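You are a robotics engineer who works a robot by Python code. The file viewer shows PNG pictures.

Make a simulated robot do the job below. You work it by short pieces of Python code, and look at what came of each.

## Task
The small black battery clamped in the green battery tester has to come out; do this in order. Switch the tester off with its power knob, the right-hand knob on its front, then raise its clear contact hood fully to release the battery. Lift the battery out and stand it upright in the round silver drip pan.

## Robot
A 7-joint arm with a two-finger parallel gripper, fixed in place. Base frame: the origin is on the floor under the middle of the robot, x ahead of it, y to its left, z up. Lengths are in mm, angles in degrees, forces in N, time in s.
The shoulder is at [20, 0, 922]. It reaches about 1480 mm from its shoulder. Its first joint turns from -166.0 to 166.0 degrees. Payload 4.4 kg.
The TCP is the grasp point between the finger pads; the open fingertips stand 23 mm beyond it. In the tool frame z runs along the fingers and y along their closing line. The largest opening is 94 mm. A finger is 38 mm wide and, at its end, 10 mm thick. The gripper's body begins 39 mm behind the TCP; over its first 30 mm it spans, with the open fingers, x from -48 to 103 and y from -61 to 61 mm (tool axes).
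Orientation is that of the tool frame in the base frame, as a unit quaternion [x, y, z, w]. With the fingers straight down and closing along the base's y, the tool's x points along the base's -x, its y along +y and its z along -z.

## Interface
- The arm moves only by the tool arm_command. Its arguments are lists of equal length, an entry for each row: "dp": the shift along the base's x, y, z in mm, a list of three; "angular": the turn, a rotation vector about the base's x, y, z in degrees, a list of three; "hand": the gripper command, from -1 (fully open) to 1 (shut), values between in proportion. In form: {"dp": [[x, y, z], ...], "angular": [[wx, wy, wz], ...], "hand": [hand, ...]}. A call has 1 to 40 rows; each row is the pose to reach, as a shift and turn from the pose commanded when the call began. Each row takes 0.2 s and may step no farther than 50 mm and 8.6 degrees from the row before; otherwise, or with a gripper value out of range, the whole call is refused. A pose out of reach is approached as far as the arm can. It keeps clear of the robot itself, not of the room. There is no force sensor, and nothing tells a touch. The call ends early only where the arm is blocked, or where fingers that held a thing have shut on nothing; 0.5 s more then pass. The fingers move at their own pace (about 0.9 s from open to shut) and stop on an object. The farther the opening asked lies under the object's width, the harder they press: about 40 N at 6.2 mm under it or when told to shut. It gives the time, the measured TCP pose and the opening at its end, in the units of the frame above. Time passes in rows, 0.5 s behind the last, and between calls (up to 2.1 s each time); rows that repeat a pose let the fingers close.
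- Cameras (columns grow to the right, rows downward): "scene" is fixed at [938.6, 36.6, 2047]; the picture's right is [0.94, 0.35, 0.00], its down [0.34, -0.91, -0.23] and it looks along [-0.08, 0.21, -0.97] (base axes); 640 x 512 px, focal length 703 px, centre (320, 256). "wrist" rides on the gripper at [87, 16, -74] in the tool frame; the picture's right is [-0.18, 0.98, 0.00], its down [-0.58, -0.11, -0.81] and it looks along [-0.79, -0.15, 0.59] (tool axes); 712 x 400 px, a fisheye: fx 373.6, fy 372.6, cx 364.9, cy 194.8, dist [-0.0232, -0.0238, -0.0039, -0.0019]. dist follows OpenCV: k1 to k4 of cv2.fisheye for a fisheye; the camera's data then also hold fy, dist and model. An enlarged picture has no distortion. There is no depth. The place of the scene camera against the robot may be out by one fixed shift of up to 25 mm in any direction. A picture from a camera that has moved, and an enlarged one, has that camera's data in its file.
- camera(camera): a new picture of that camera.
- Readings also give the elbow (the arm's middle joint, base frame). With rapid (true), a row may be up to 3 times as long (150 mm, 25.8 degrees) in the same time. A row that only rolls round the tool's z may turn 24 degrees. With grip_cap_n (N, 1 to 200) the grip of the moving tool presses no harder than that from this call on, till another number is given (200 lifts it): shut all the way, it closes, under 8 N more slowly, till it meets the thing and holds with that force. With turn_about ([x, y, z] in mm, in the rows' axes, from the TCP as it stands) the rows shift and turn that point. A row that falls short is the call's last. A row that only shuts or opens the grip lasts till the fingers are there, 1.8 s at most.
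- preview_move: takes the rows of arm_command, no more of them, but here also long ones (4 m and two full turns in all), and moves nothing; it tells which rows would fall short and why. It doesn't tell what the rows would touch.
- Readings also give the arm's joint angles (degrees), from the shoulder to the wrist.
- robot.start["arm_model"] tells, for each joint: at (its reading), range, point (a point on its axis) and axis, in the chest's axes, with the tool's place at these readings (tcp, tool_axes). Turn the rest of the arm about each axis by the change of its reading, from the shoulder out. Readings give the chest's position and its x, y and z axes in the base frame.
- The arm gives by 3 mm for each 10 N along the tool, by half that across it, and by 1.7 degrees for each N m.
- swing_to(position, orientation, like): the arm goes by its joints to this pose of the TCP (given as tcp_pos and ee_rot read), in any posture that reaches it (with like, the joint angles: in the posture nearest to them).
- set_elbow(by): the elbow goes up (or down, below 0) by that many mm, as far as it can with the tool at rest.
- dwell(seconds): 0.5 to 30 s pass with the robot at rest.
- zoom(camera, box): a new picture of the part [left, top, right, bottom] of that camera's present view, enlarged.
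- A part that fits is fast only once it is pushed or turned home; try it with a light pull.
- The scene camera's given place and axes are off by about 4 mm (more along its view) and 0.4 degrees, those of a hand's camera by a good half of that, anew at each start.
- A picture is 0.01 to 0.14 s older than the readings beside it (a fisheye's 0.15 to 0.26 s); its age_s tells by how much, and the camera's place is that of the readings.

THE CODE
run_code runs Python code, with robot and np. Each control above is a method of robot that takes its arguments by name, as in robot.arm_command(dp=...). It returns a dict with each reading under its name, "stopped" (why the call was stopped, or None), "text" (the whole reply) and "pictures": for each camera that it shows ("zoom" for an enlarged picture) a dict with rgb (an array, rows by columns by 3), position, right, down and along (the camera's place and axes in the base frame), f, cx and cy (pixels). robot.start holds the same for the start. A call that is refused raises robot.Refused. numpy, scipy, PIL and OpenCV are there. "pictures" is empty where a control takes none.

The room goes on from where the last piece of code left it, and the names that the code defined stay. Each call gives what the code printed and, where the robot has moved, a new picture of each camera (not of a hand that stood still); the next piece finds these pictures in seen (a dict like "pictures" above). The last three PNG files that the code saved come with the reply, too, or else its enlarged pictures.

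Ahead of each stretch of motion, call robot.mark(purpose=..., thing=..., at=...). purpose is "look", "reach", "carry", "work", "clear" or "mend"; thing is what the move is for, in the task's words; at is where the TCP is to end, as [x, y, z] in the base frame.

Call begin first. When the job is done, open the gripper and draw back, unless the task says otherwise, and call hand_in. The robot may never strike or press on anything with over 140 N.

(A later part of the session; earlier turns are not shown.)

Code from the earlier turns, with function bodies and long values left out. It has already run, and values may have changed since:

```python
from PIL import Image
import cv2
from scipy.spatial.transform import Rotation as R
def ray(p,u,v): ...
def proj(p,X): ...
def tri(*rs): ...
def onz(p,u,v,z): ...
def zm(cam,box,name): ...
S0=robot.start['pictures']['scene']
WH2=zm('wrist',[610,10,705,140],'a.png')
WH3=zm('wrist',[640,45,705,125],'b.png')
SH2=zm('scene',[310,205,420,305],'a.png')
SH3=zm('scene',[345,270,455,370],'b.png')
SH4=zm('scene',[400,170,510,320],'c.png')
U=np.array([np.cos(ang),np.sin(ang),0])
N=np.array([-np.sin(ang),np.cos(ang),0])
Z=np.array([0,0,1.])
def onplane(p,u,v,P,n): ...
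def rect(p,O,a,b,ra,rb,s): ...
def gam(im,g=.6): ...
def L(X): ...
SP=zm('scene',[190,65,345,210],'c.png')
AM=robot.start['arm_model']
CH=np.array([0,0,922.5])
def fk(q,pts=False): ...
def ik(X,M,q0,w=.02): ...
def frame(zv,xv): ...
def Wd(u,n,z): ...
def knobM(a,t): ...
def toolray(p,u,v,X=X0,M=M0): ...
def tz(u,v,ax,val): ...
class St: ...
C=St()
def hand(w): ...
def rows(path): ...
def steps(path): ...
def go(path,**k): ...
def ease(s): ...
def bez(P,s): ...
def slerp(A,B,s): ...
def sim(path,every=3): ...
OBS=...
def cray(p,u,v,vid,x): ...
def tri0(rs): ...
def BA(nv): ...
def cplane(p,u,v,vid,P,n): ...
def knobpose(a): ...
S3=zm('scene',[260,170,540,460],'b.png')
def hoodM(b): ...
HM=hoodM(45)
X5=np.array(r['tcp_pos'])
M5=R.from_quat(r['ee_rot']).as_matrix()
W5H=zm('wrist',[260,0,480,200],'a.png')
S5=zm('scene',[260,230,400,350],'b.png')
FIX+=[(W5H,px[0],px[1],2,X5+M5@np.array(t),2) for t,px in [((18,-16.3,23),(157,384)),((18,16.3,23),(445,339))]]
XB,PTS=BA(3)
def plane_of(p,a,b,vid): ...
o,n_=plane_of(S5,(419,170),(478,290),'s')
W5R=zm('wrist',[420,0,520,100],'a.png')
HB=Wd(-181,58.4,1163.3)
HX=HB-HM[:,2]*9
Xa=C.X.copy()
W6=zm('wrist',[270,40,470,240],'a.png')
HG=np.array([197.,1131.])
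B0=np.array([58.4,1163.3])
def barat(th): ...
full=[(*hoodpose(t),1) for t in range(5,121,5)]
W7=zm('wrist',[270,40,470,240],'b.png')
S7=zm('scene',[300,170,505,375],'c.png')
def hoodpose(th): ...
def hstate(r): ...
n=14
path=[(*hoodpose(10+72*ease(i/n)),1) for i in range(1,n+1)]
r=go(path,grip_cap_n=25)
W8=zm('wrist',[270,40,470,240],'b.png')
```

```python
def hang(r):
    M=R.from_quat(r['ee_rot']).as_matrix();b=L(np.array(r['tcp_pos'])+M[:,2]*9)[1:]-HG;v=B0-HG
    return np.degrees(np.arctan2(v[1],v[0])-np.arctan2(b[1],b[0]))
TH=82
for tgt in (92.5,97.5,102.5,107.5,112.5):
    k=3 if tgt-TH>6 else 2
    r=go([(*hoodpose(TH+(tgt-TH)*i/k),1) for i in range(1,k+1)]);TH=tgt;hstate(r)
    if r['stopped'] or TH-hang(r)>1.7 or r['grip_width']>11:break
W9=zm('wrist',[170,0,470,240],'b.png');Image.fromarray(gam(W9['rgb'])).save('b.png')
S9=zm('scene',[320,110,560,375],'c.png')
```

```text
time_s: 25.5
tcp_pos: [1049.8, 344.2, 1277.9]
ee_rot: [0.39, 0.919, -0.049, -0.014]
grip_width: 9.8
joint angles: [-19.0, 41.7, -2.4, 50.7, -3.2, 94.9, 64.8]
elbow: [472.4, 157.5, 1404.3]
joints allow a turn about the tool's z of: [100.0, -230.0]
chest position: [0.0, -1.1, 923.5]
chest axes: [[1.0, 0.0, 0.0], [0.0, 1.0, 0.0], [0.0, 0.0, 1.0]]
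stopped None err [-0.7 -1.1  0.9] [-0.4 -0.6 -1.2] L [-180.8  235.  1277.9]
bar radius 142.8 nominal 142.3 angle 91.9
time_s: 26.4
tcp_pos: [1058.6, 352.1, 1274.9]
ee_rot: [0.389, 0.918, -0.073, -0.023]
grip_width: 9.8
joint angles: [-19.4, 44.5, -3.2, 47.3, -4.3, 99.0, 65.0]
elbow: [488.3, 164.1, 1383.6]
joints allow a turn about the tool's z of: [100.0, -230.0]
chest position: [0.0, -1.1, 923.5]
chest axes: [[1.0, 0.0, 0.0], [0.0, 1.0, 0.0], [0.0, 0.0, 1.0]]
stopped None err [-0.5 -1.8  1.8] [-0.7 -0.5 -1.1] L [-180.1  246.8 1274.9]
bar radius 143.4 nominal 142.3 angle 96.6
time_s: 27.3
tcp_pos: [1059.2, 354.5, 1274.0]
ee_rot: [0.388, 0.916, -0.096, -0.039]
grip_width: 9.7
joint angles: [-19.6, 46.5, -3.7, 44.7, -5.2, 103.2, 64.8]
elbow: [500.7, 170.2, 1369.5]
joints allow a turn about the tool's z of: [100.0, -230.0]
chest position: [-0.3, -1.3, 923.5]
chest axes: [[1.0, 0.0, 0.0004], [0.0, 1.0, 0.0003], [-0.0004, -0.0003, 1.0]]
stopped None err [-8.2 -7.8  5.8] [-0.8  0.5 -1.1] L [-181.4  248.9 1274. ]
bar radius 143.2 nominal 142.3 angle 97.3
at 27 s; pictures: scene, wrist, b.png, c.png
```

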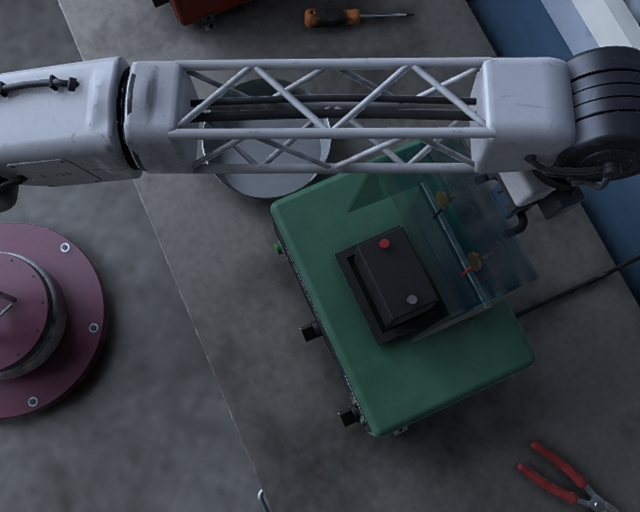

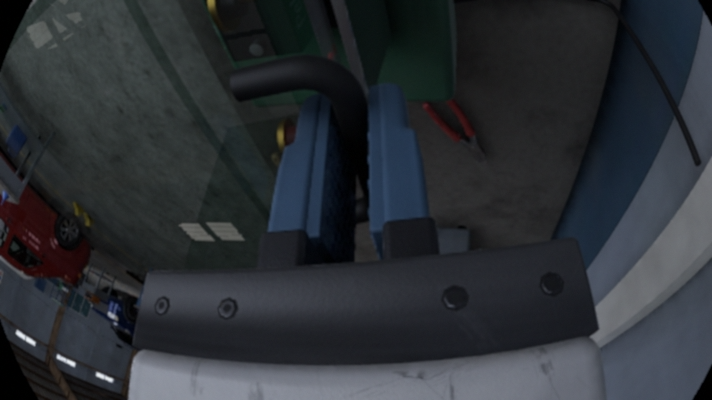

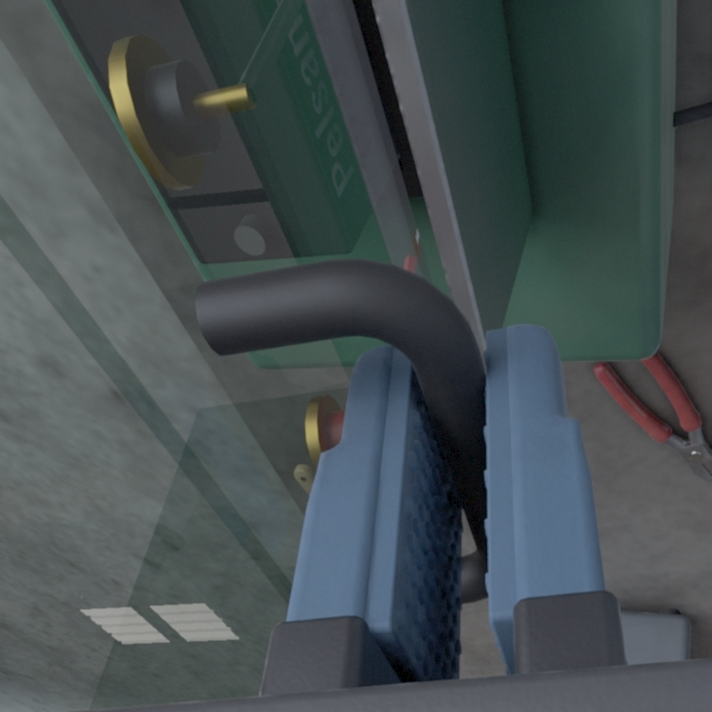

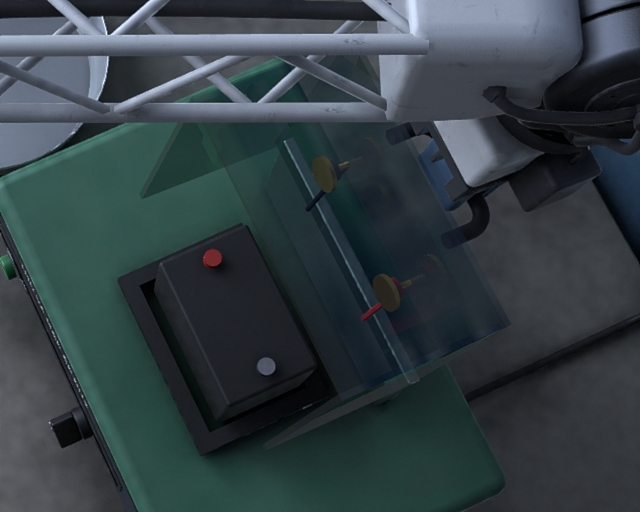

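```python
for q in [(510,323),(265,447)]:
    p=L(cplane(S9,*q,'s',Wd(-86,0,0),U));v=p[1:]-HG;print(p,np.hypot(*v),np.degrees(np.arctan2(v[1],-v[0])))
Xr,Mr=hoodpose(97.3);Mr=C.M.copy();Xr=Wd(-181,*barat(97.3))-Mr[:,2]*10
robot.mark(purpose='clear',thing='clear contact hood',at=(Xr-Mr[:,2]*75).tolist())
r=go([((C.X+Xr)/2,Mr,1),(Xr,Mr,1),(Xr,Mr,hand(24))]);hstate(r)
W10=zm('wrist',[170,0,470,240],'b.png');Image.fromarray(gam(W10['rgb'])).save('b.png')
S10=zm('scene',[320,110,560,375],'c.png')
```

```text
[ -86.   218.5 1288.1] 158.56437178635045 97.79283177171371
[ -86.    80.5 1189.8] 130.49785438849176 26.78103835638772
time_s: 28.6
tcp_pos: [1057.8, 354.8, 1274.3]
ee_rot: [0.38, 0.92, -0.087, -0.037]
grip_width: 23.9
joint angles: [-19.6, 45.7, -3.5, 45.6, -4.8, 102.1, 63.9]
elbow: [497.0, 168.9, 1374.8]
joints allow a turn about the tool's z of: [100.0, -230.0]
chest position: [0.0, -1.1, 923.5]
chest axes: [[1.0, 0.0, 0.0], [0.0, 1.0, 0.0], [0.0, 0.0, 1.0]]
stopped None err [-1.4  0.8  0.1] [ 0.2 -0.  -0.1] L [-182.6  248.1 1274.3]
bar radius 143.3 nominal 142.3 angle 97.0
at 29 s; pictures: scene, wrist, b.png, c.png
```

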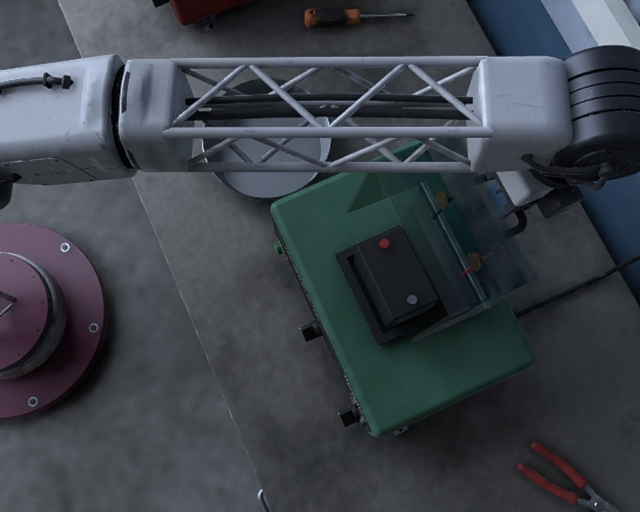

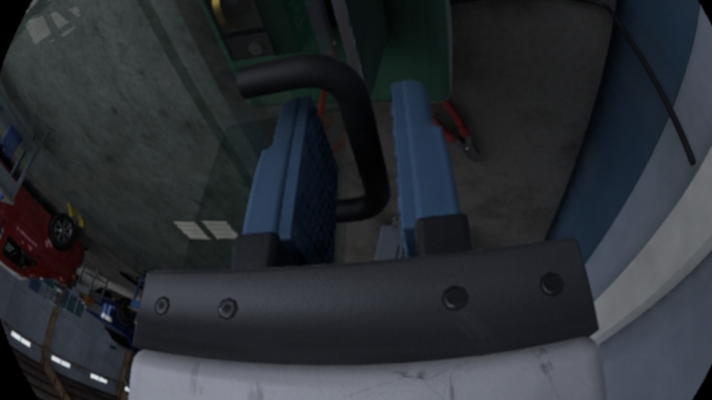

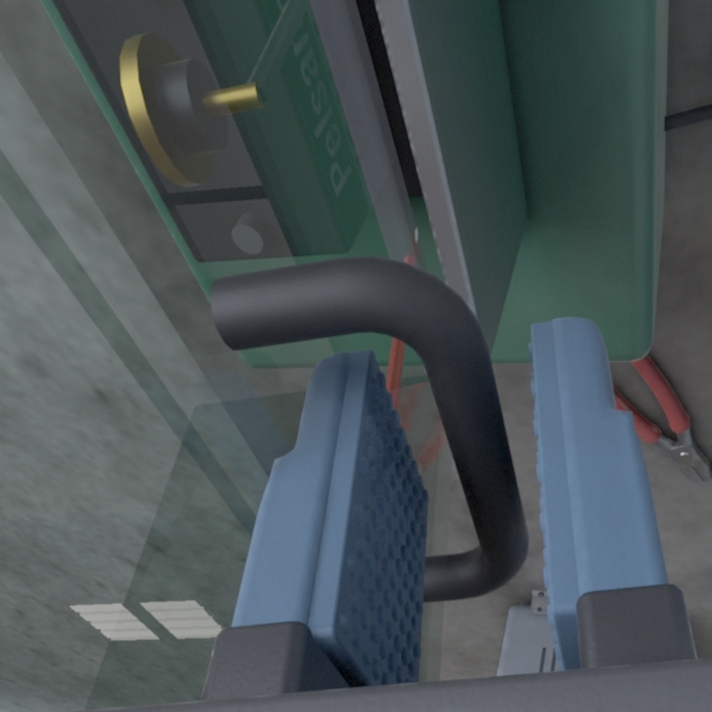

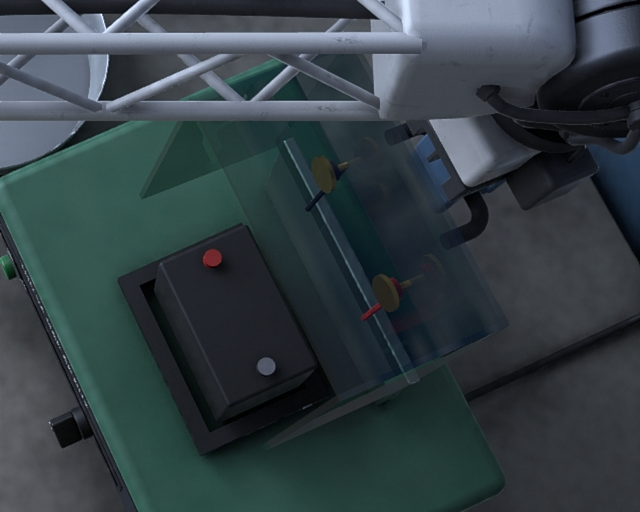

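```python
def cproj(p,X,vid='s'):
    q=dict(p)
    if vid=='s':
        Rr=R.from_rotvec(np.radians(XB[3:6]));q['position']=p['position']+XB[:3]
    else:
        B=np.c_[p['right'],p['down'],p['along']];Rr=R.from_rotvec(B@np.radians(XB[9:12]));q['position']=p['position']+B@XB[6:9]
    for k in('right','down','along'):q[k]=Rr.apply(p[k])
    return proj(q,X)
def draw(im,p,pts,col=(255,0,0),vid='s',close=True,sub=1):
    pts=list(pts)+([pts[0]] if close else [])
    P=[]
    for a,b in zip(pts,pts[1:]):P+=[a+(b-a)*t for t in np.linspace(0,1,sub+1)]
    c=np.array([cproj(p,x,vid) for x in P]);cv2.polylines(im,[(np.clip(c,-1e4,1e4)*8).astype('i4')],False,col,1,cv2.LINE_AA,3)
def hoodpt(n,z,th):
    t=np.radians(th);v=np.array([n,z])-HG
    return HG+np.array([v[0]*np.cos(t)+v[1]*np.sin(t),-v[0]*np.sin(t)+v[1]*np.cos(t)])
def drawhood(im,p,th,vid='s'):
    cs=[hoodpt(*c,th) for c in [(197,1133),(39,1133),(39,1026),(197,1026)]]
    for u in(-274.5,-86):draw(im,p,[Wd(u,*c) for c in cs],vid=vid,sub=8)
    for c in cs[:3]:draw(im,p,[Wd(-274.5,*c),Wd(-86,*c)],vid=vid,close=False,sub=8)
    return cs
X10=np.array(r['tcp_pos']);M10=R.from_quat(r['ee_rot']).as_matrix();q10=np.array(r['joint angles'])
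SW=zm('scene',[440,30,640,240],'a.png')
Image.fromarray(gam(SW['rgb'])).save('a.png')
im=gam(S10['rgb']).copy();print(drawhood(im,S10,97.5));Image.fromarray(np.hstack([gam(S10['rgb']),im])).save('b.png')
print(fk(q10)[0],X10,[L(p) for p in fk(q10,True)[2]])
W10b=robot.camera(camera='wrist')['pictures']['wrist'];im=gam(W10b['rgb']).copy();drawhood(im,W10b,97.5,None);Image.fromarray(np.vstack([gam(W10b['rgb']),im])).save('c.png')
```

```text
[array([ 198.98288972, 1130.73894762]), array([ 219.60602809, 1287.38723571]), array([ 113.52142793, 1301.35353828]), array([  92.89828956, 1144.70525018])]
[1057.79918615  354.10473349 1275.30484329] [1057.8  354.8 1274.3] [array([-668.9, -734.9,  700.6]), array([-668.9, -734.9,  922.5]), array([-564.4, -516.7, 1158.6]), array([-450.7, -279.3, 1376.1]), array([-365.2, -101.1, 1432.7]), array([-182.1,  281.3, 1449.1]), array([-182. ,  268. , 1380.3])]
at 29 s; pictures: a.png, b.png, c.png
```

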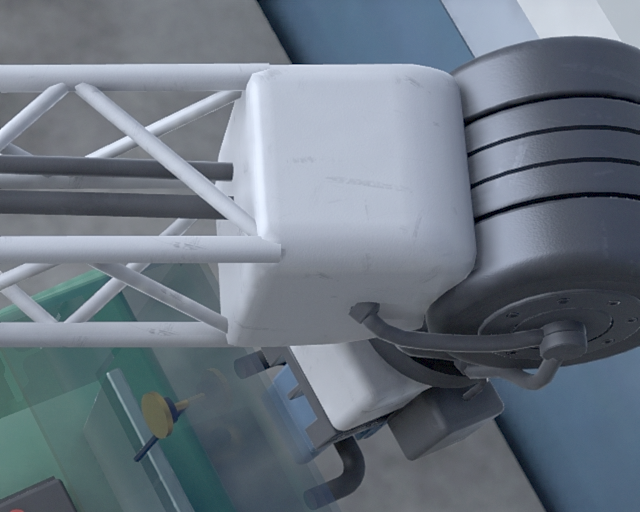

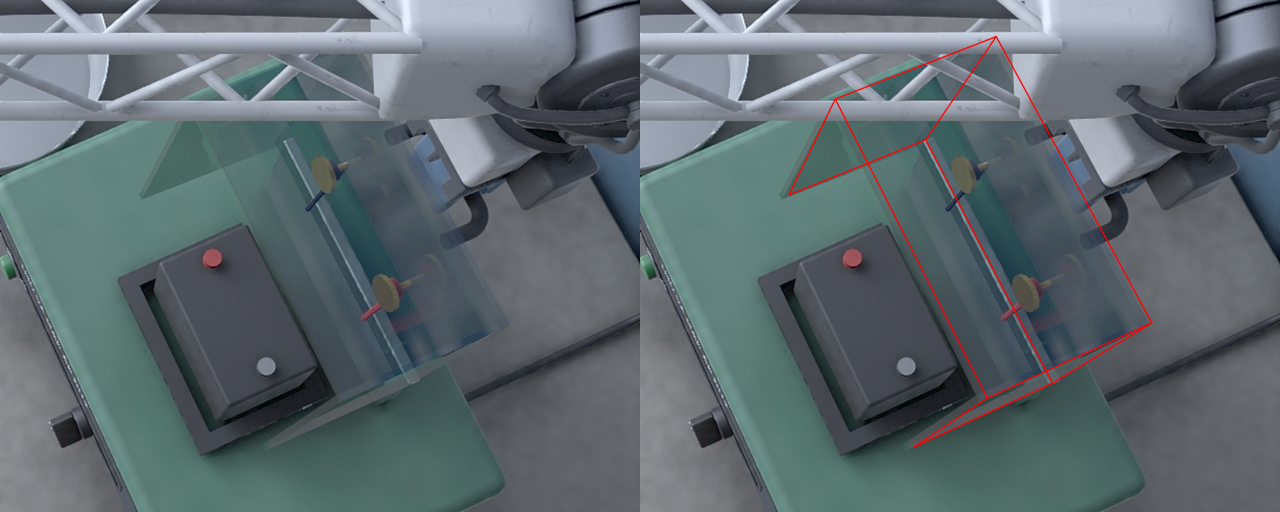

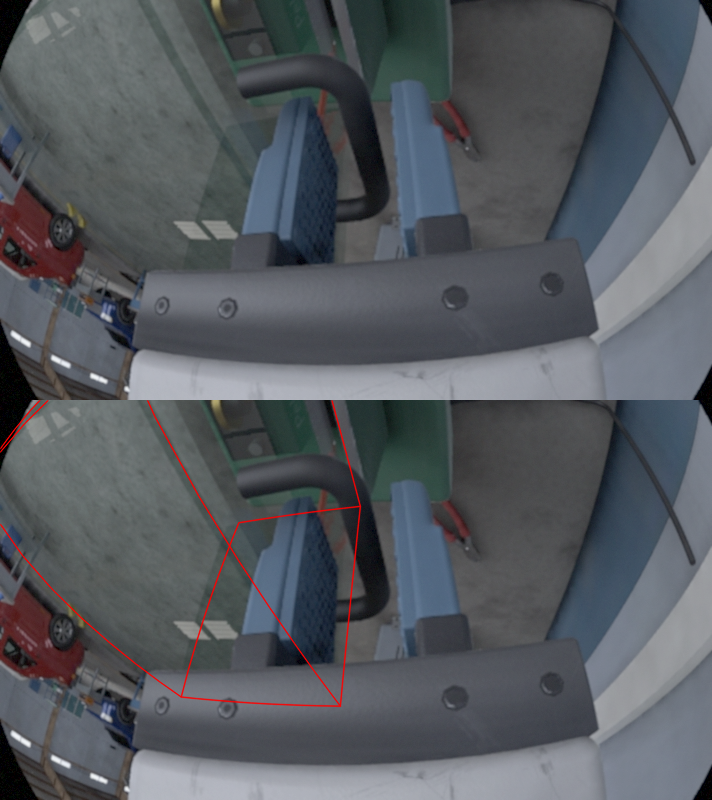

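```python
def armframes(q):
    Rm=np.eye(3);t=np.zeros(3);P=[];A=[]
    for i in range(7):
        a=np.array(AM['axis'][i]);a=a/np.linalg.norm(a);p=np.array(AM['point'][i])
        P.append(Rm@p+t+CH);A.append(Rm@a)
        r_=R.from_rotvec(a*np.radians(q[i]-AM['at'][i])).as_matrix()
        t=t+Rm@(p-r_@p);Rm=Rm@r_
    return P,A
P,A=armframes(q10);Wc=X10-M10[:,2]*177;fa=A[4];ja=A[5];up=np.cross(fa,ja)
im=cv2.resize(gam(SW['rgb']),None,fx=2,fy=2,interpolation=cv2.INTER_CUBIC);p2=dict(SW);p2['f']*=2;p2['cx']*=2;p2['cy']*=2
for s in(-42,42):draw(im,p2,[Wc+ja*s+42*(np.cos(t)*fa+np.sin(t)*up) for t in np.linspace(0,2*np.pi,40)])
for s in(-42,-105):draw(im,p2,[Wc+fa*s+ja*a+up*b for a,b in[(-33,-33),(33,-33),(33,33),(-33,33)]],(0,255,0))
def dbox(im,p,X,M,lo,hi,col):
    for zz in(lo[2],hi[2]):draw(im,p,[X+M@np.array([a,b,zz]) for a,b in[(lo[0],lo[1]),(hi[0],lo[1]),(hi[0],hi[1]),(lo[0],hi[1])]],col)
dbox(im,p2,X10,M10,(-17,-52,-60),(17,52,-39),(255,255,0))
Image.fromarray(im).save('a.png')
for nm,q in [('gland tip',(565,345)),('face centre',(548,322))]:
    print(nm,tri(cray(SW,*q,'s',XB),(Wc,ja)),(tri(cray(SW,*q,'s',XB),(Wc,ja))[0]-Wc)@ja)
# hand parts in the tool frame, from several scene views
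X3=np.array([959.4,53.9,921.6]);M3=R.from_quat([0.613,0.493,0.612,0.084]).as_matrix()
X7=np.array([924.5,219.4,1193.8]);M7=R.from_quat([0.368,0.869,0.304,0.128]).as_matrix()
def tr(p,u,v,X,M):
    o,d=cray(p,u,v,'s',XB);return M.T@(o-X),M.T@d
print('cam centre',tri(tr(S3,119,380,X3,M3),tr(S7,60,72,X7,M7)))
print('box centre',tri(tr(S5,215,432,X5,M5),tr(SW,450,420,X10,M10),tr(S7,176,355,X7,M7)))
ims=[]
for p,X,M in [(S3,X3,M3),(S7,X7,M7),(S5,X5,M5),(SW,X10,M10)]:
    im=gam(p['rgb']).copy()
    dbox(im,p,X,M,(-17,-52,-60),(17,52,-39),(255,255,0));dbox(im,p,X,M,(-48,-25,-95),(-30,25,-60),(0,255,255));dbox(im,p,X,M,(78,0,-102),(118,36,-62),(255,0,0))
    ims.append(im)
Image.fromarray(np.vstack([np.hstack(ims[:2]),np.hstack(ims[2:])])).save('b.png')
print('cradle',[L(cplane(S10,*q,'s',[0,0,1037.5],Z)) for q in [(119,279),(139,287),(201,452),(211,428),(335,397)]])
print('bat',[L(cplane(S10,*q,'s',[0,0,1109],Z)) for q in [(160,262),(246,224),(229,407),(317,368)]])
```

```text
gland tip (array([1099.3,  327. , 1452.6]), [0.3, 0.3]) -54.33443387314281
face centre (array([1094.1,  335.4, 1450.8]), [2.6, 2.6]) -44.56681759630377
cam centre (array([ 97.9,  17.3, -81.9]), [0.1, 0.1])
box centre (array([-38.8,   0.2, -64.4]), [0.8, 1.3, 0.7])
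cradle [array([-251.7,   63.1, 1037.5]), array([-239.9,   74.1, 1037.5]), array([-109.4,   62.5, 1037.5]), array([-122.1,   76.8, 1037.5]), array([-104.5,  169.6, 1037.5])]
bat [array([-236. ,   85.3, 1109. ]), array([-235.6,  152. , 1109. ]), array([-124.4,   84.1, 1109. ]), array([-123.3,  150.8, 1109. ])]
at 29 s; pictures: a.png, b.png
```

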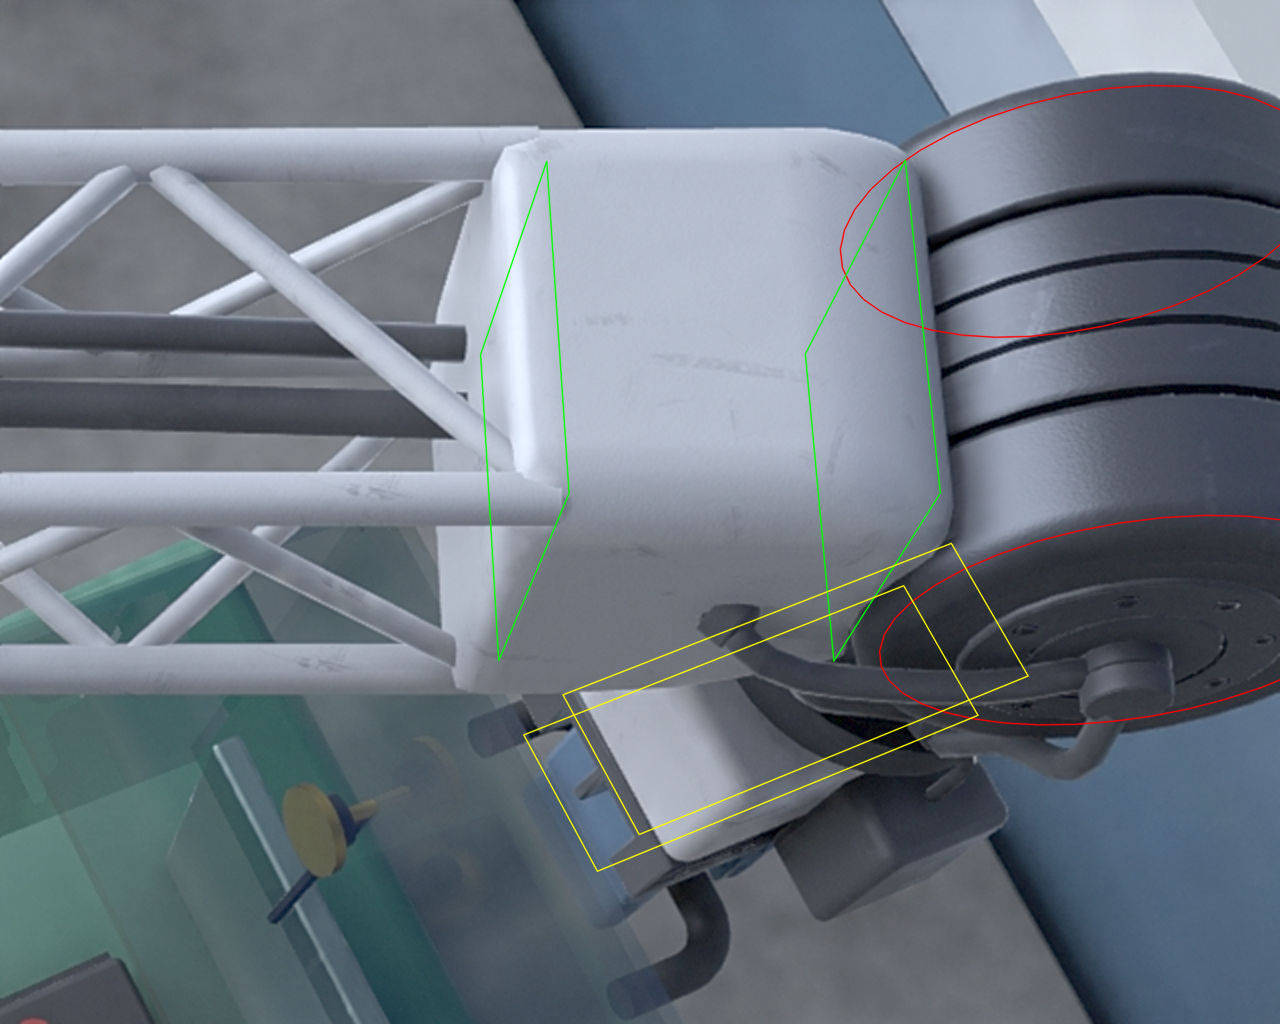

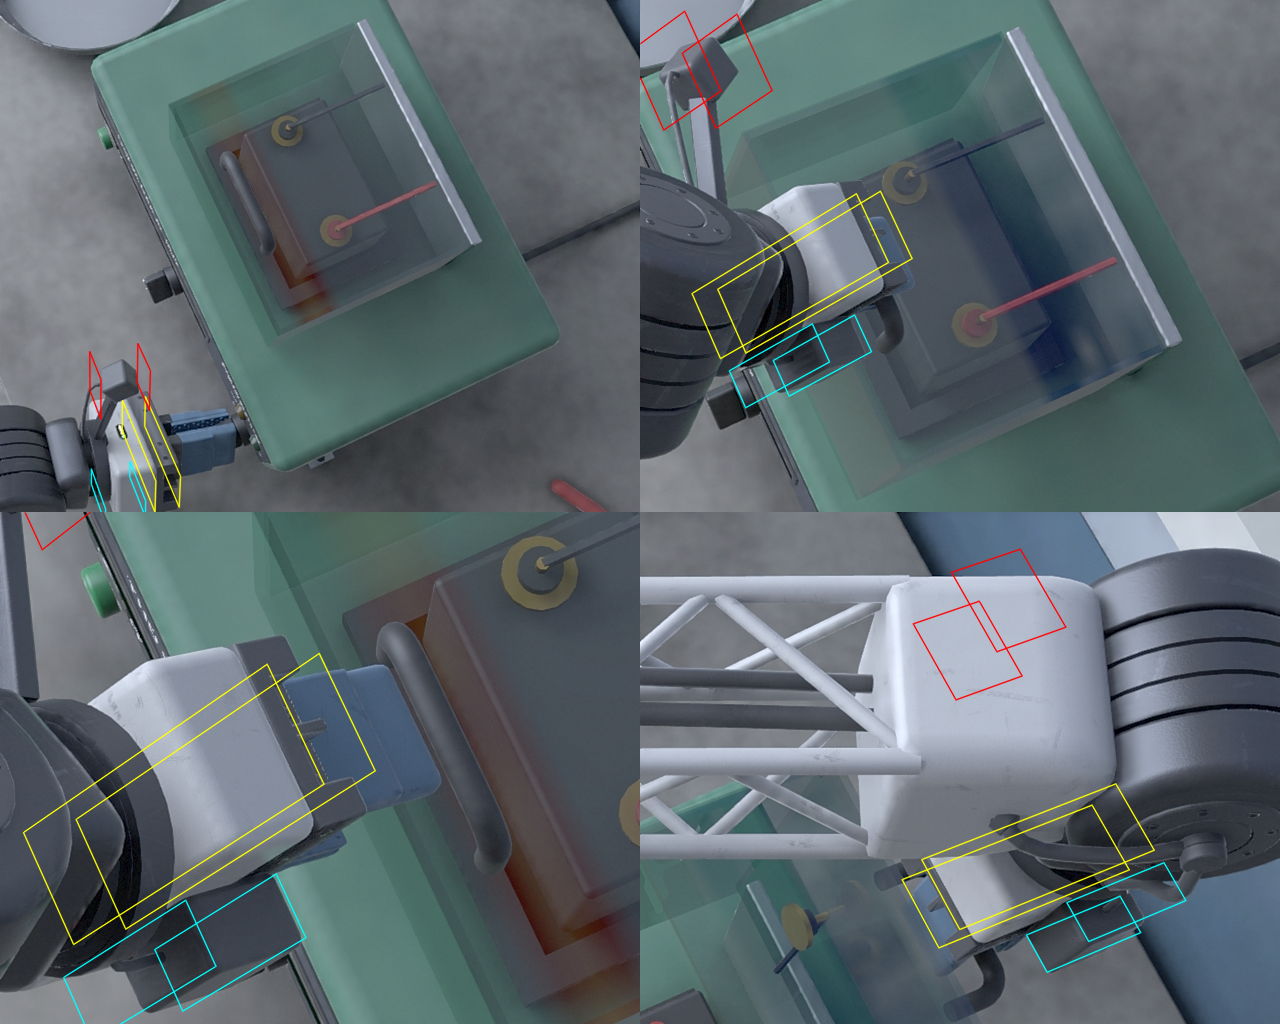

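```python
def boxpts(lo,hi,s=5):
    ax=[np.linspace(a,b,max(2,int(np.ceil((b-a)/s))+1)) for a,b in zip(lo,hi)]
    G=np.stack(np.meshgrid(*ax,indexing='ij'),-1).reshape(-1,3)
    return G[np.any(np.isclose(G,lo)|np.isclose(G,hi),1)]
def cylpts(rad,z0,z1,s=5):
    t=np.linspace(0,2*np.pi,48,endpoint=False)
    return np.array([(rad*np.cos(a),rad*np.sin(a),zz) for a in t for zz in np.linspace(z0,z1,int((z1-z0)/s)+2)])
Bc=np.c_[[-0.184,0.983,0],[-0.582,-0.109,-0.806],[-0.792,-0.148,0.592]]
HP={'rail':boxpts((-21,-52,-61),(21,52,-39),3),'body':np.r_[boxpts((-28,-48,-95),(28,48,-58)),cylpts(38,-135,-95)],'box':boxpts((-48,-22,-86),(-28,22,-46),4),
'cam':boxpts((-13,-13,-13),(13,13,13),4)@Bc.T+[98,17.3,-82],
'brk':np.concatenate([boxpts((-1,-7,-14),(1,7,6),5)+np.array([30,5,-100])*(1-t)+np.array([95,17,-90])*t for t in np.linspace(0,1,14)])}
HOU=np.r_[cylpts(46,-44,44),cylpts(8,-58,-44)];FORE=boxpts((-500,-40,-40),(-40,40,40),8)
BL=np.c_[U,N,Z];O0=Wd(0,0,0)
def robotpts(X,M,w,q):
    d=dict(HP)
    for s,nm in((1,'f+'),(-1,'f-')):
        d[nm]=np.r_[boxpts((-19,w/2,0),(19,w/2+10,23),3),boxpts((-19,w/2,-50),(19,w/2+14,2),3)]*[1,s,1]
    d={k:v@M.T+X for k,v in d.items()}
    P,A=armframes(q);Wc=X-M[:,2]*177;fa=A[4];ja=A[5];up=np.cross(fa,ja)
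    d['hou']=HOU@np.array([fa,up,ja])+Wc;d['fore']=FORE@np.array([fa,ja,up])+Wc
    return d
def sdbox(p,lo,hi):
    c=(np.array(lo)+hi)/2;h=(np.array(hi)-lo)/2;q=abs(p-c)-h
    return np.linalg.norm(np.maximum(q,0),axis=1)+np.minimum(q.max(1),0)
def obst(pw,bat=True):
    p=(pw-O0)@BL;t=np.radians(-97.5);v=p[:,1:]-HG
    h=np.c_[p[:,0],HG[0]+v[:,0]*np.cos(t)+v[:,1]*np.sin(t),HG[1]-v[:,0]*np.sin(t)+v[:,1]*np.cos(t)]
    o={'Lwall':sdbox(h,(-275,39,1023),(-270.5,197,1133)),'Rwall':sdbox(h,(-90,39,1023),(-85.5,197,1133)),'roof':sdbox(h,(-275,39,1023),(-86,43.5,1133)),'htop':sdbox(h,(-275,39,1112),(-86,197,1133)),'handle':sdbox(h,(-222,53,1158),(-140,64,1169)),
    'plate':sdbox(p,(-275,196,1025),(-86,204,1132)),'tester':sdbox(p,(-367,4,850),(7,264,1026)),'cradle':sdbox(p,(-253,62,1025),(-107,170,1038))}
    if bat:
        o['bat']=sdbox(p,(-236,84.5,1026),(-124,152.5,1109.5));o['term']=np.minimum(sdbox(p,(-228,110,1100),(-216,124,1117)),sdbox(p,(-144,110,1100),(-132,124,1117)))
    return {k:v.min() for k,v in o.items()}
def clear(X,M,w,q,n=6,bat=True):
    res=[(round(float(d),1),a,b) for a,p in robotpts(X,M,w,q).items() for b,d in obst(p,bat).items()]
    return sorted(res)[:n]
def batM(b,l): return hoodM(b)@R.from_rotvec([0,np.radians(l),0]).as_matrix()
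def batX(b,Lv,gap,du,w=94):
    H=hoodM(b);return Wd(-180+du,152.5,1109.5)+H[:,2]*(Lv-23)-H[:,1]*(w/2-gap)
qs=np.array([-11,14,12,90,20,50,45.])
for b,l,Lv,du in [(15,14,34,10),(18,14,31,10),(20,14,29,10),(22,14,27,10),(25,14,24,10),(20,8,31,20),(20,0,35,32),(20,18,28,5)]:
    M=batM(b,l);X=batX(b,Lv,3,du);q=ik(X,M,qs);print((b,l,Lv,du),L(X),L(X-M[:,2]*177),q.round(),clear(X,M,94,q,9))
# pan
rim=[(89,262),(110,170),(200,78),(320,45),(430,75),(510,150),(543,255),(520,350),(450,432),(320,470),(200,438),(115,358)]
flo=[(142,290),(165,215),(230,155),(330,129),(420,152),(485,215),(510,295),(495,370),(160,385),(205,437)]
def circ(P):
    P=np.array(P)[:,:2];s=np.linalg.lstsq(np.c_[2*P,np.ones(len(P))],(P**2).sum(1),rcond=None)[0];r_=np.sqrt(s[2]+s[0]**2+s[1]**2);return s[:2].round(1),r_.round(1),np.std(np.linalg.norm(P-s[:2],axis=1)).round(2)
print('floor',circ([cplane(SP,*q,'s',[0,0,852],Z) for q in flo]))
for zz in(890,900,910,920):
    c=circ([cplane(SP,*q,'s',[0,0,zz],Z) for q in rim]);print(zz,c,[np.linalg.norm(cplane(WH2,*q,0,[0,0,zz],Z)[:2]-c[0]).round(1) for q in [(534,275),(545,225),(600,125),(692,3)]])
```

```text
(15, 14, 34, 10) [-170.   112.8 1087.5] [-127.2   68.4 1253.4] [-11.  26.  10.  79.  23.  62.  44.] [(-0.4, 'hou', 'roof'), (3.0, 'f+', 'bat'), (3.5, 'rail', 'term'), (4.2, 'rail', 'bat'), (5.3, 'hou', 'Rwall'), (5.6, 'cam', 'Lwall'), (7.3, 'box', 'bat'), (8.7, 'box', 'term'), (8.7, 'f-', 'cradle')]
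(18, 14, 31, 10) [-170.   113.1 1088.3] [-127.2   60.1 1251.6] [-11.  25.  11.  80.  25.  60.  42.] [(3.0, 'f+', 'bat'), (4.0, 'rail', 'bat'), (4.5, 'hou', 'roof'), (4.7, 'rail', 'term'), (6.4, 'cam', 'Lwall'), (7.0, 'box', 'bat'), (7.1, 'f-', 'cradle'), (7.8, 'f-', 'bat'), (9.6, 'box', 'term')]
(20, 14, 29, 10) [-170.   113.2 1088.8] [-127.2   54.5 1250.2] [-11.  24.  11.  81.  27.  59.  40.] [(3.0, 'f+', 'bat'), (3.6, 'rail', 'bat'), (5.2, 'rail', 'term'), (6.0, 'f-', 'cradle'), (6.3, 'f-', 'bat'), (6.9, 'box', 'bat'), (7.0, 'cam', 'Lwall'), (9.7, 'hou', 'roof'), (10.2, 'box', 'term')]
(22, 14, 27, 10) [-170.   113.2 1089.3] [-127.2   48.9 1248.5] [-11.  24.  11.  81.  29.  57.  38.] [(3.0, 'f+', 'bat'), (3.3, 'rail', 'bat'), (4.8, 'f-', 'bat'), (5.0, 'f-', 'cradle'), (5.9, 'rail', 'term'), (6.5, 'box', 'bat'), (7.8, 'cam', 'Lwall'), (10.9, 'box', 'term'), (12.6, 'box', 'Rwall')]
(25, 14, 24, 10) [-170.  113. 1090.] [-127.2   40.5 1245.6] [-10.  23.  12.  82.  32.  55.  35.] [(2.7, 'f-', 'bat'), (3.0, 'f+', 'bat'), (3.3, 'rail', 'bat'), (3.5, 'f-', 'cradle'), (6.2, 'box', 'bat'), (7.1, 'rail', 'term'), (8.9, 'cam', 'Lwall'), (12.0, 'box', 'term'), (12.6, 'box', 'Rwall')]
(20, 8, 31, 20) [-160.   113.9 1086.9] [-135.4   53.9 1251.6] [-11.  24.  11.  81.  22.  54.  43.] [(3.0, 'f+', 'bat'), (4.5, 'rail', 'bat'), (5.6, 'cam', 'Lwall'), (5.6, 'f-', 'cradle'), (6.1, 'f-', 'bat'), (6.2, 'rail', 'term'), (9.2, 'hou', 'roof'), (10.2, 'box', 'bat'), (10.5, 'box', 'Rwall')]
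(20, 0, 35, 32) [-148.   115.3 1083.2] [-148.    54.7 1249.5] [-12.  23.  11.  82.  15.  48.  48.] [(3.0, 'f+', 'bat'), (3.8, 'rail', 'bat'), (4.1, 'f-', 'cradle'), (4.2, 'cam', 'Lwall'), (5.5, 'f-', 'bat'), (5.5, 'rail', 'term'), (10.0, 'box', 'Rwall'), (10.1, 'hou', 'roof'), (11.6, 'box', 'bat')]
(20, 18, 28, 5) [-175.   112.9 1089.8] [-120.3   55.3 1247.9] [-10.  25.  11.  80.  30.  62.  38.] [(2.4, 'rail', 'bat'), (3.0, 'f+', 'bat'), (3.8, 'box', 'bat'), (4.1, 'rail', 'term'), (6.2, 'f-', 'cradle'), (6.3, 'f-', 'bat'), (7.5, 'box', 'term'), (9.0, 'hou', 'Rwall'), (10.2, 'cam', 'Lwall')]
floor (array([689.8, 454.1]), np.float64(93.5), np.float64(0.38))
890 (array([685.1, 461.5]), np.float64(111.3), np.float64(0.91)) [np.float64(104.4), np.float64(101.2), np.float64(96.8), np.float64(95.4)]
900 (array([687.3, 457.8]), np.float64(110.3), np.float64(0.9)) [np.float64(105.6), np.float64(104.6), np.float64(102.2), np.float64(101.2)]
910 (array([689.5, 454.1]), np.float64(109.3), np.float64(0.9)) [np.float64(107.2), np.float64(108.4), np.float64(107.7), np.float64(107.1)]
920 (array([691.7, 450.4]), np.float64(108.3), np.float64(0.89)) [np.float64(109.3), np.float64(112.3), np.float64(113.2), np.float64(113.0)]
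at 29 s; pictures: none, as the robot has not moved
```

```python
LAM=15;UB=-169
def tipX(b,n_,z_,w=94):
    H=hoodM(b);return Wd(UB,n_,z_)-H[:,2]*23+H[:,1]*w/2
print('front tip at grasp',L(batX(21,26,4,11)+hoodM(21)[:,2]*23-hoodM(21)[:,1]*47))
for z_ in (1082,1076,1070,1064,1058,1053):
    best=[]
    for b in range(20,36,2):
        for n_ in (77,78.5,80):
            X=tipX(b,n_,z_);M=batM(b,LAM);c=clear(X,M,94,ik(X,M,qs),5);best.append((c[0][0],b,n_,c))
    for t in sorted(best,reverse=True)[:2]:print(z_,t)
```

```text
front tip at grasp [-169.    77.8 1053. ]
1082 (5.8, 24, 77, [(5.8, 'f-', 'bat'), (8.3, 'hou', 'roof'), (9.4, 'f+', 'htop'), (10.4, 'box', 'Rwall'), (12.8, 'cam', 'Lwall')])
1082 (5.7, 26, 77, [(5.7, 'f-', 'bat'), (9.5, 'f+', 'htop'), (10.4, 'box', 'Rwall'), (14.7, 'f+', 'bat'), (15.1, 'cam', 'Lwall')])
1076 (5.8, 24, 77, [(5.8, 'f-', 'bat'), (9.1, 'f+', 'htop'), (10.4, 'box', 'Rwall'), (10.4, 'hou', 'roof'), (11.4, 'f+', 'bat')])
1076 (5.7, 26, 77, [(5.7, 'f-', 'bat'), (10.4, 'box', 'Rwall'), (11.5, 'f+', 'bat'), (11.6, 'f+', 'htop'), (14.7, 'cam', 'Lwall')])
1070 (6.0, 22, 77, [(6.0, 'f-', 'bat'), (6.0, 'hou', 'roof'), (9.2, 'f+', 'bat'), (9.6, 'f+', 'htop'), (10.4, 'box', 'Rwall')])
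1070 (5.8, 24, 77, [(5.8, 'f-', 'bat'), (9.0, 'f+', 'bat'), (10.2, 'f+', 'htop'), (10.4, 'box', 'Rwall'), (12.5, 'cam', 'Lwall')])
1064 (6.0, 22, 77, [(6.0, 'f-', 'bat'), (7.0, 'f+', 'bat'), (8.9, 'hou', 'roof'), (10.4, 'box', 'Rwall'), (11.3, 'cam', 'Lwall')])
1064 (5.8, 24, 77, [(5.8, 'f-', 'bat'), (6.5, 'f+', 'bat'), (10.4, 'box', 'Rwall'), (12.4, 'cam', 'Lwall'), (12.7, 'f+', 'htop')])
1058 (5.4, 20, 77, [(5.4, 'f+', 'bat'), (6.1, 'f-', 'bat'), (6.1, 'hou', 'roof'), (9.4, 'rail', 'bat'), (10.2, 'cam', 'Lwall')])
1058 (4.7, 22, 77, [(4.7, 'f+', 'bat'), (6.0, 'f-', 'bat'), (10.4, 'box', 'Rwall'), (10.4, 'rail', 'bat'), (11.2, 'cam', 'Lwall')])
1053 (4.2, 22, 78.5, [(4.2, 'f+', 'bat'), (4.5, 'f-', 'bat'), (5.2, 'rail', 'bat'), (7.4, 'f-', 'cradle'), (7.8, 'rail', 'term')])
1053 (4.2, 20, 78.5, [(4.2, 'rail', 'bat'), (4.6, 'f-', 'bat'), (5.1, 'f+', 'bat'), (5.9, 'rail', 'term'), (7.3, 'box', 'bat')])
at 29 s; pictures: none, as the robot has not moved
```

```python
Xa=C.X.copy();Ma=C.M.copy();Xb=Xa-Ma[:,2]*52
XP=tipX(28,52,1084);MP=batM(28,LAM)
from scipy.interpolate import CubicSpline
key=np.array([Xa,Xa-Ma[:,2]*25,Xb,Wd(-181,225,1362),Wd(-180,120,1372),Wd(-177,20,1335),Wd(-173,-5,1240),Wd(-170,25,1160),XP])
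d=np.r_[0,np.cumsum(np.linalg.norm(np.diff(key,axis=0),axis=1))];cs=CubicSpline(d,key,bc_type='natural')
n=22;path=[]
for i in range(1,n+1):
    s=ease(i/n)*d[-1];t=np.clip((s-50)/(d[-1]-110),0,1)
    path.append((cs(s),slerp(Ma,MP,ease(t)),hand(24+70*np.clip((s-130)/250,0,1))))
print(steps(path));q=q10;mins=[]
for p in path:
    q=ik(p[0],p[1],q);c=clear(p[0],p[1],47*(1-p[2]),q,2);mins.append(c[0][0]);print(L(p[0]),q.round(),c)
pv=robot.preview_move(**rows(path))['text'];print(pv)
assert 'every row' in pv and min(mins[4:-2])>12 and min(mins)>1
robot.mark(purpose='reach',thing='small black battery',at=tipX(21,78.3,1053).tolist())
r=go(path)
X11=np.array(r['tcp_pos']);M11=R.from_quat(r['ee_rot']).as_matrix();q11=np.array(r['joint angles'])
def drawbat(im,p,vid,T=lambda x:x):
    for zz in(1026,1109.5):draw(im,p,[T(Wd(a,b,zz)) for a,b in[(-236,84.5),(-236,152.5),(-124,152.5),(-124,84.5)]],vid=vid,sub=8)
    for a,b in[(-236,84.5),(-236,152.5),(-124,152.5),(-124,84.5)]:draw(im,p,[T(Wd(a,b,1026)),T(Wd(a,b,1109.5))],vid=vid,sub=8,close=False)
W11=robot.camera(camera='wrist')['pictures']['wrist']
W11Z=zm('wrist',[230,0,530,260],'a.png');im=gam(W11Z['rgb']).copy();drawbat(im,W11Z,None);Image.fromarray(np.hstack([gam(W11Z['rgb']),im])).save('a.png')
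S11=zm('scene',[300,110,560,375],'b.png');im=gam(S11['rgb']).copy();drawhood(im,S11,97.5);Image.fromarray(np.hstack([gam(S11['rgb']),im])).save('b.png')
```

```text
(np.float64(35.77662917518593), np.float64(4.108752630111493))
[-181.   250.3 1285.1] [-20.  47.  -4.  44.  -5. 104.  64.] [(4.9, 'f-', 'htop'), (4.9, 'f-', 'roof')]
[-181.   253.7 1300.2] [-20.  48.  -5.  41.  -5. 106.  64.] [(8.8, 'f-', 'htop'), (8.8, 'f-', 'roof')]
[-181.   258.4 1319.1] [-20.  50.  -6.  38.  -5. 109.  63.] [(18.5, 'f-', 'htop'), (18.5, 'f-', 'roof')]
[-181.   253.1 1339.2] [-20.  50.  -7.  36.  -4. 110.  63.] [(34.0, 'f-', 'htop'), (34.0, 'f-', 'roof')]
[-181.   233.2 1357.3] [-19.  47.  -6.  40.  -4. 108.  63.] [(48.2, 'f-', 'htop'), (48.2, 'f-', 'roof')]
[-180.9  206.4 1369.8] [-18.  42.  -5.  45.  -2. 105.  62.] [(56.4, 'f-', 'roof'), (56.5, 'f+', 'htop')]
[-180.8  177.3 1375.3] [-17.  38.  -4.  51.  -0. 101.  61.] [(56.8, 'f-', 'roof'), (58.6, 'f+', 'roof')]
[-180.4  145.9 1375. ] [-16.  33.  -3.  57.   2.  96.  60.] [(50.4, 'f-', 'roof'), (55.1, 'f+', 'roof')]
[-179.9  112.  1370.9] [-14.  29.  -2.  63.   5.  91.  58.] [(48.3, 'f+', 'roof'), (48.9, 'f-', 'roof')]
[-179.1   76.9 1364.2] [-13.  24.  -0.  69.   8.  86.  55.] [(40.4, 'f+', 'roof'), (69.1, 'f-', 'roof')]
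[-178.1   44.3 1352.7] [-11.  20.   1.  74.  12.  82.  52.] [(38.0, 'f+', 'roof'), (81.8, 'f+', 'Lwall')]
[-176.9   18.6 1333.4] [-9. 17.  2. 79. 15. 77. 49.] [(42.8, 'f+', 'roof'), (84.5, 'f+', 'Rwall')]
[-175.6    2.6 1305.4] [-8. 15.  4. 83. 19. 73. 45.] [(49.2, 'f+', 'roof'), (84.9, 'rail', 'roof')]
[-174.3   -4.6 1272.2] [-7. 14.  5. 86. 23. 68. 41.] [(55.8, 'f+', 'roof'), (79.9, 'rail', 'roof')]
[-172.9   -4.9 1238.2] [-6. 14.  7. 88. 27. 65. 38.] [(67.5, 'f+', 'roof'), (79.8, 'rail', 'roof')]
[-1.717e+02  2.000e-01  1.207e+03] [-6. 14.  8. 89. 30. 62. 34.] [(76.4, 'f+', 'roof'), (76.7, 'f+', 'Rwall')]
[-170.7   10.1 1180.7] [-6. 15.  9. 89. 33. 59. 32.] [(69.6, 'f+', 'Rwall'), (71.1, 'f+', 'bat')]
[-170.    24.3 1160.8] [-7. 16. 10. 89. 35. 58. 31.] [(49.5, 'f+', 'bat'), (53.3, 'f+', 'term')]
[-169.6   41.  1147.1] [-7. 17. 10. 88. 35. 57. 30.] [(34.4, 'f+', 'term'), (35.7, 'f+', 'bat')]
[-169.3   57.7 1137.7] [-8. 19. 10. 87. 35. 56. 31.] [(22.8, 'f+', 'term'), (26.3, 'f+', 'bat')]
[-169.1   72.  1131. ] [-8. 20. 10. 86. 35. 56. 31.] [(17.7, 'f+', 'term'), (19.6, 'f+', 'bat')]
[-169.    82.7 1126.4] [-9. 21. 10. 85. 35. 56. 32.] [(15.0, 'f+', 'bat'), (19.4, 'f+', 'term')]
every row is in reach
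time_s: 33.5
tcp_pos: [951.1, 226.2, 1127.1]
ee_rot: [0.337, 0.902, 0.27, -0.026]
grip_width: 94.0
joint angles: [-8.6, 22.2, 7.0, 86.8, 35.3, 56.0, 31.5]
elbow: [352.1, 53.0, 1506.7]
joints allow a turn about the tool's z of: [140.0, -200.0]
chest position: [0.0, -1.1, 923.5]
chest axes: [[1.0, 0.0001, 0.0], [-0.0001, 1.0, 0.0], [0.0, 0.0, 1.0]]
stopped None err [ 0.2 -1.7  0.7] [-0.   0.   0.1] L [-167.7   81.7 1127.1]
at 34 s; pictures: scene, wrist, a.png, b.png
```

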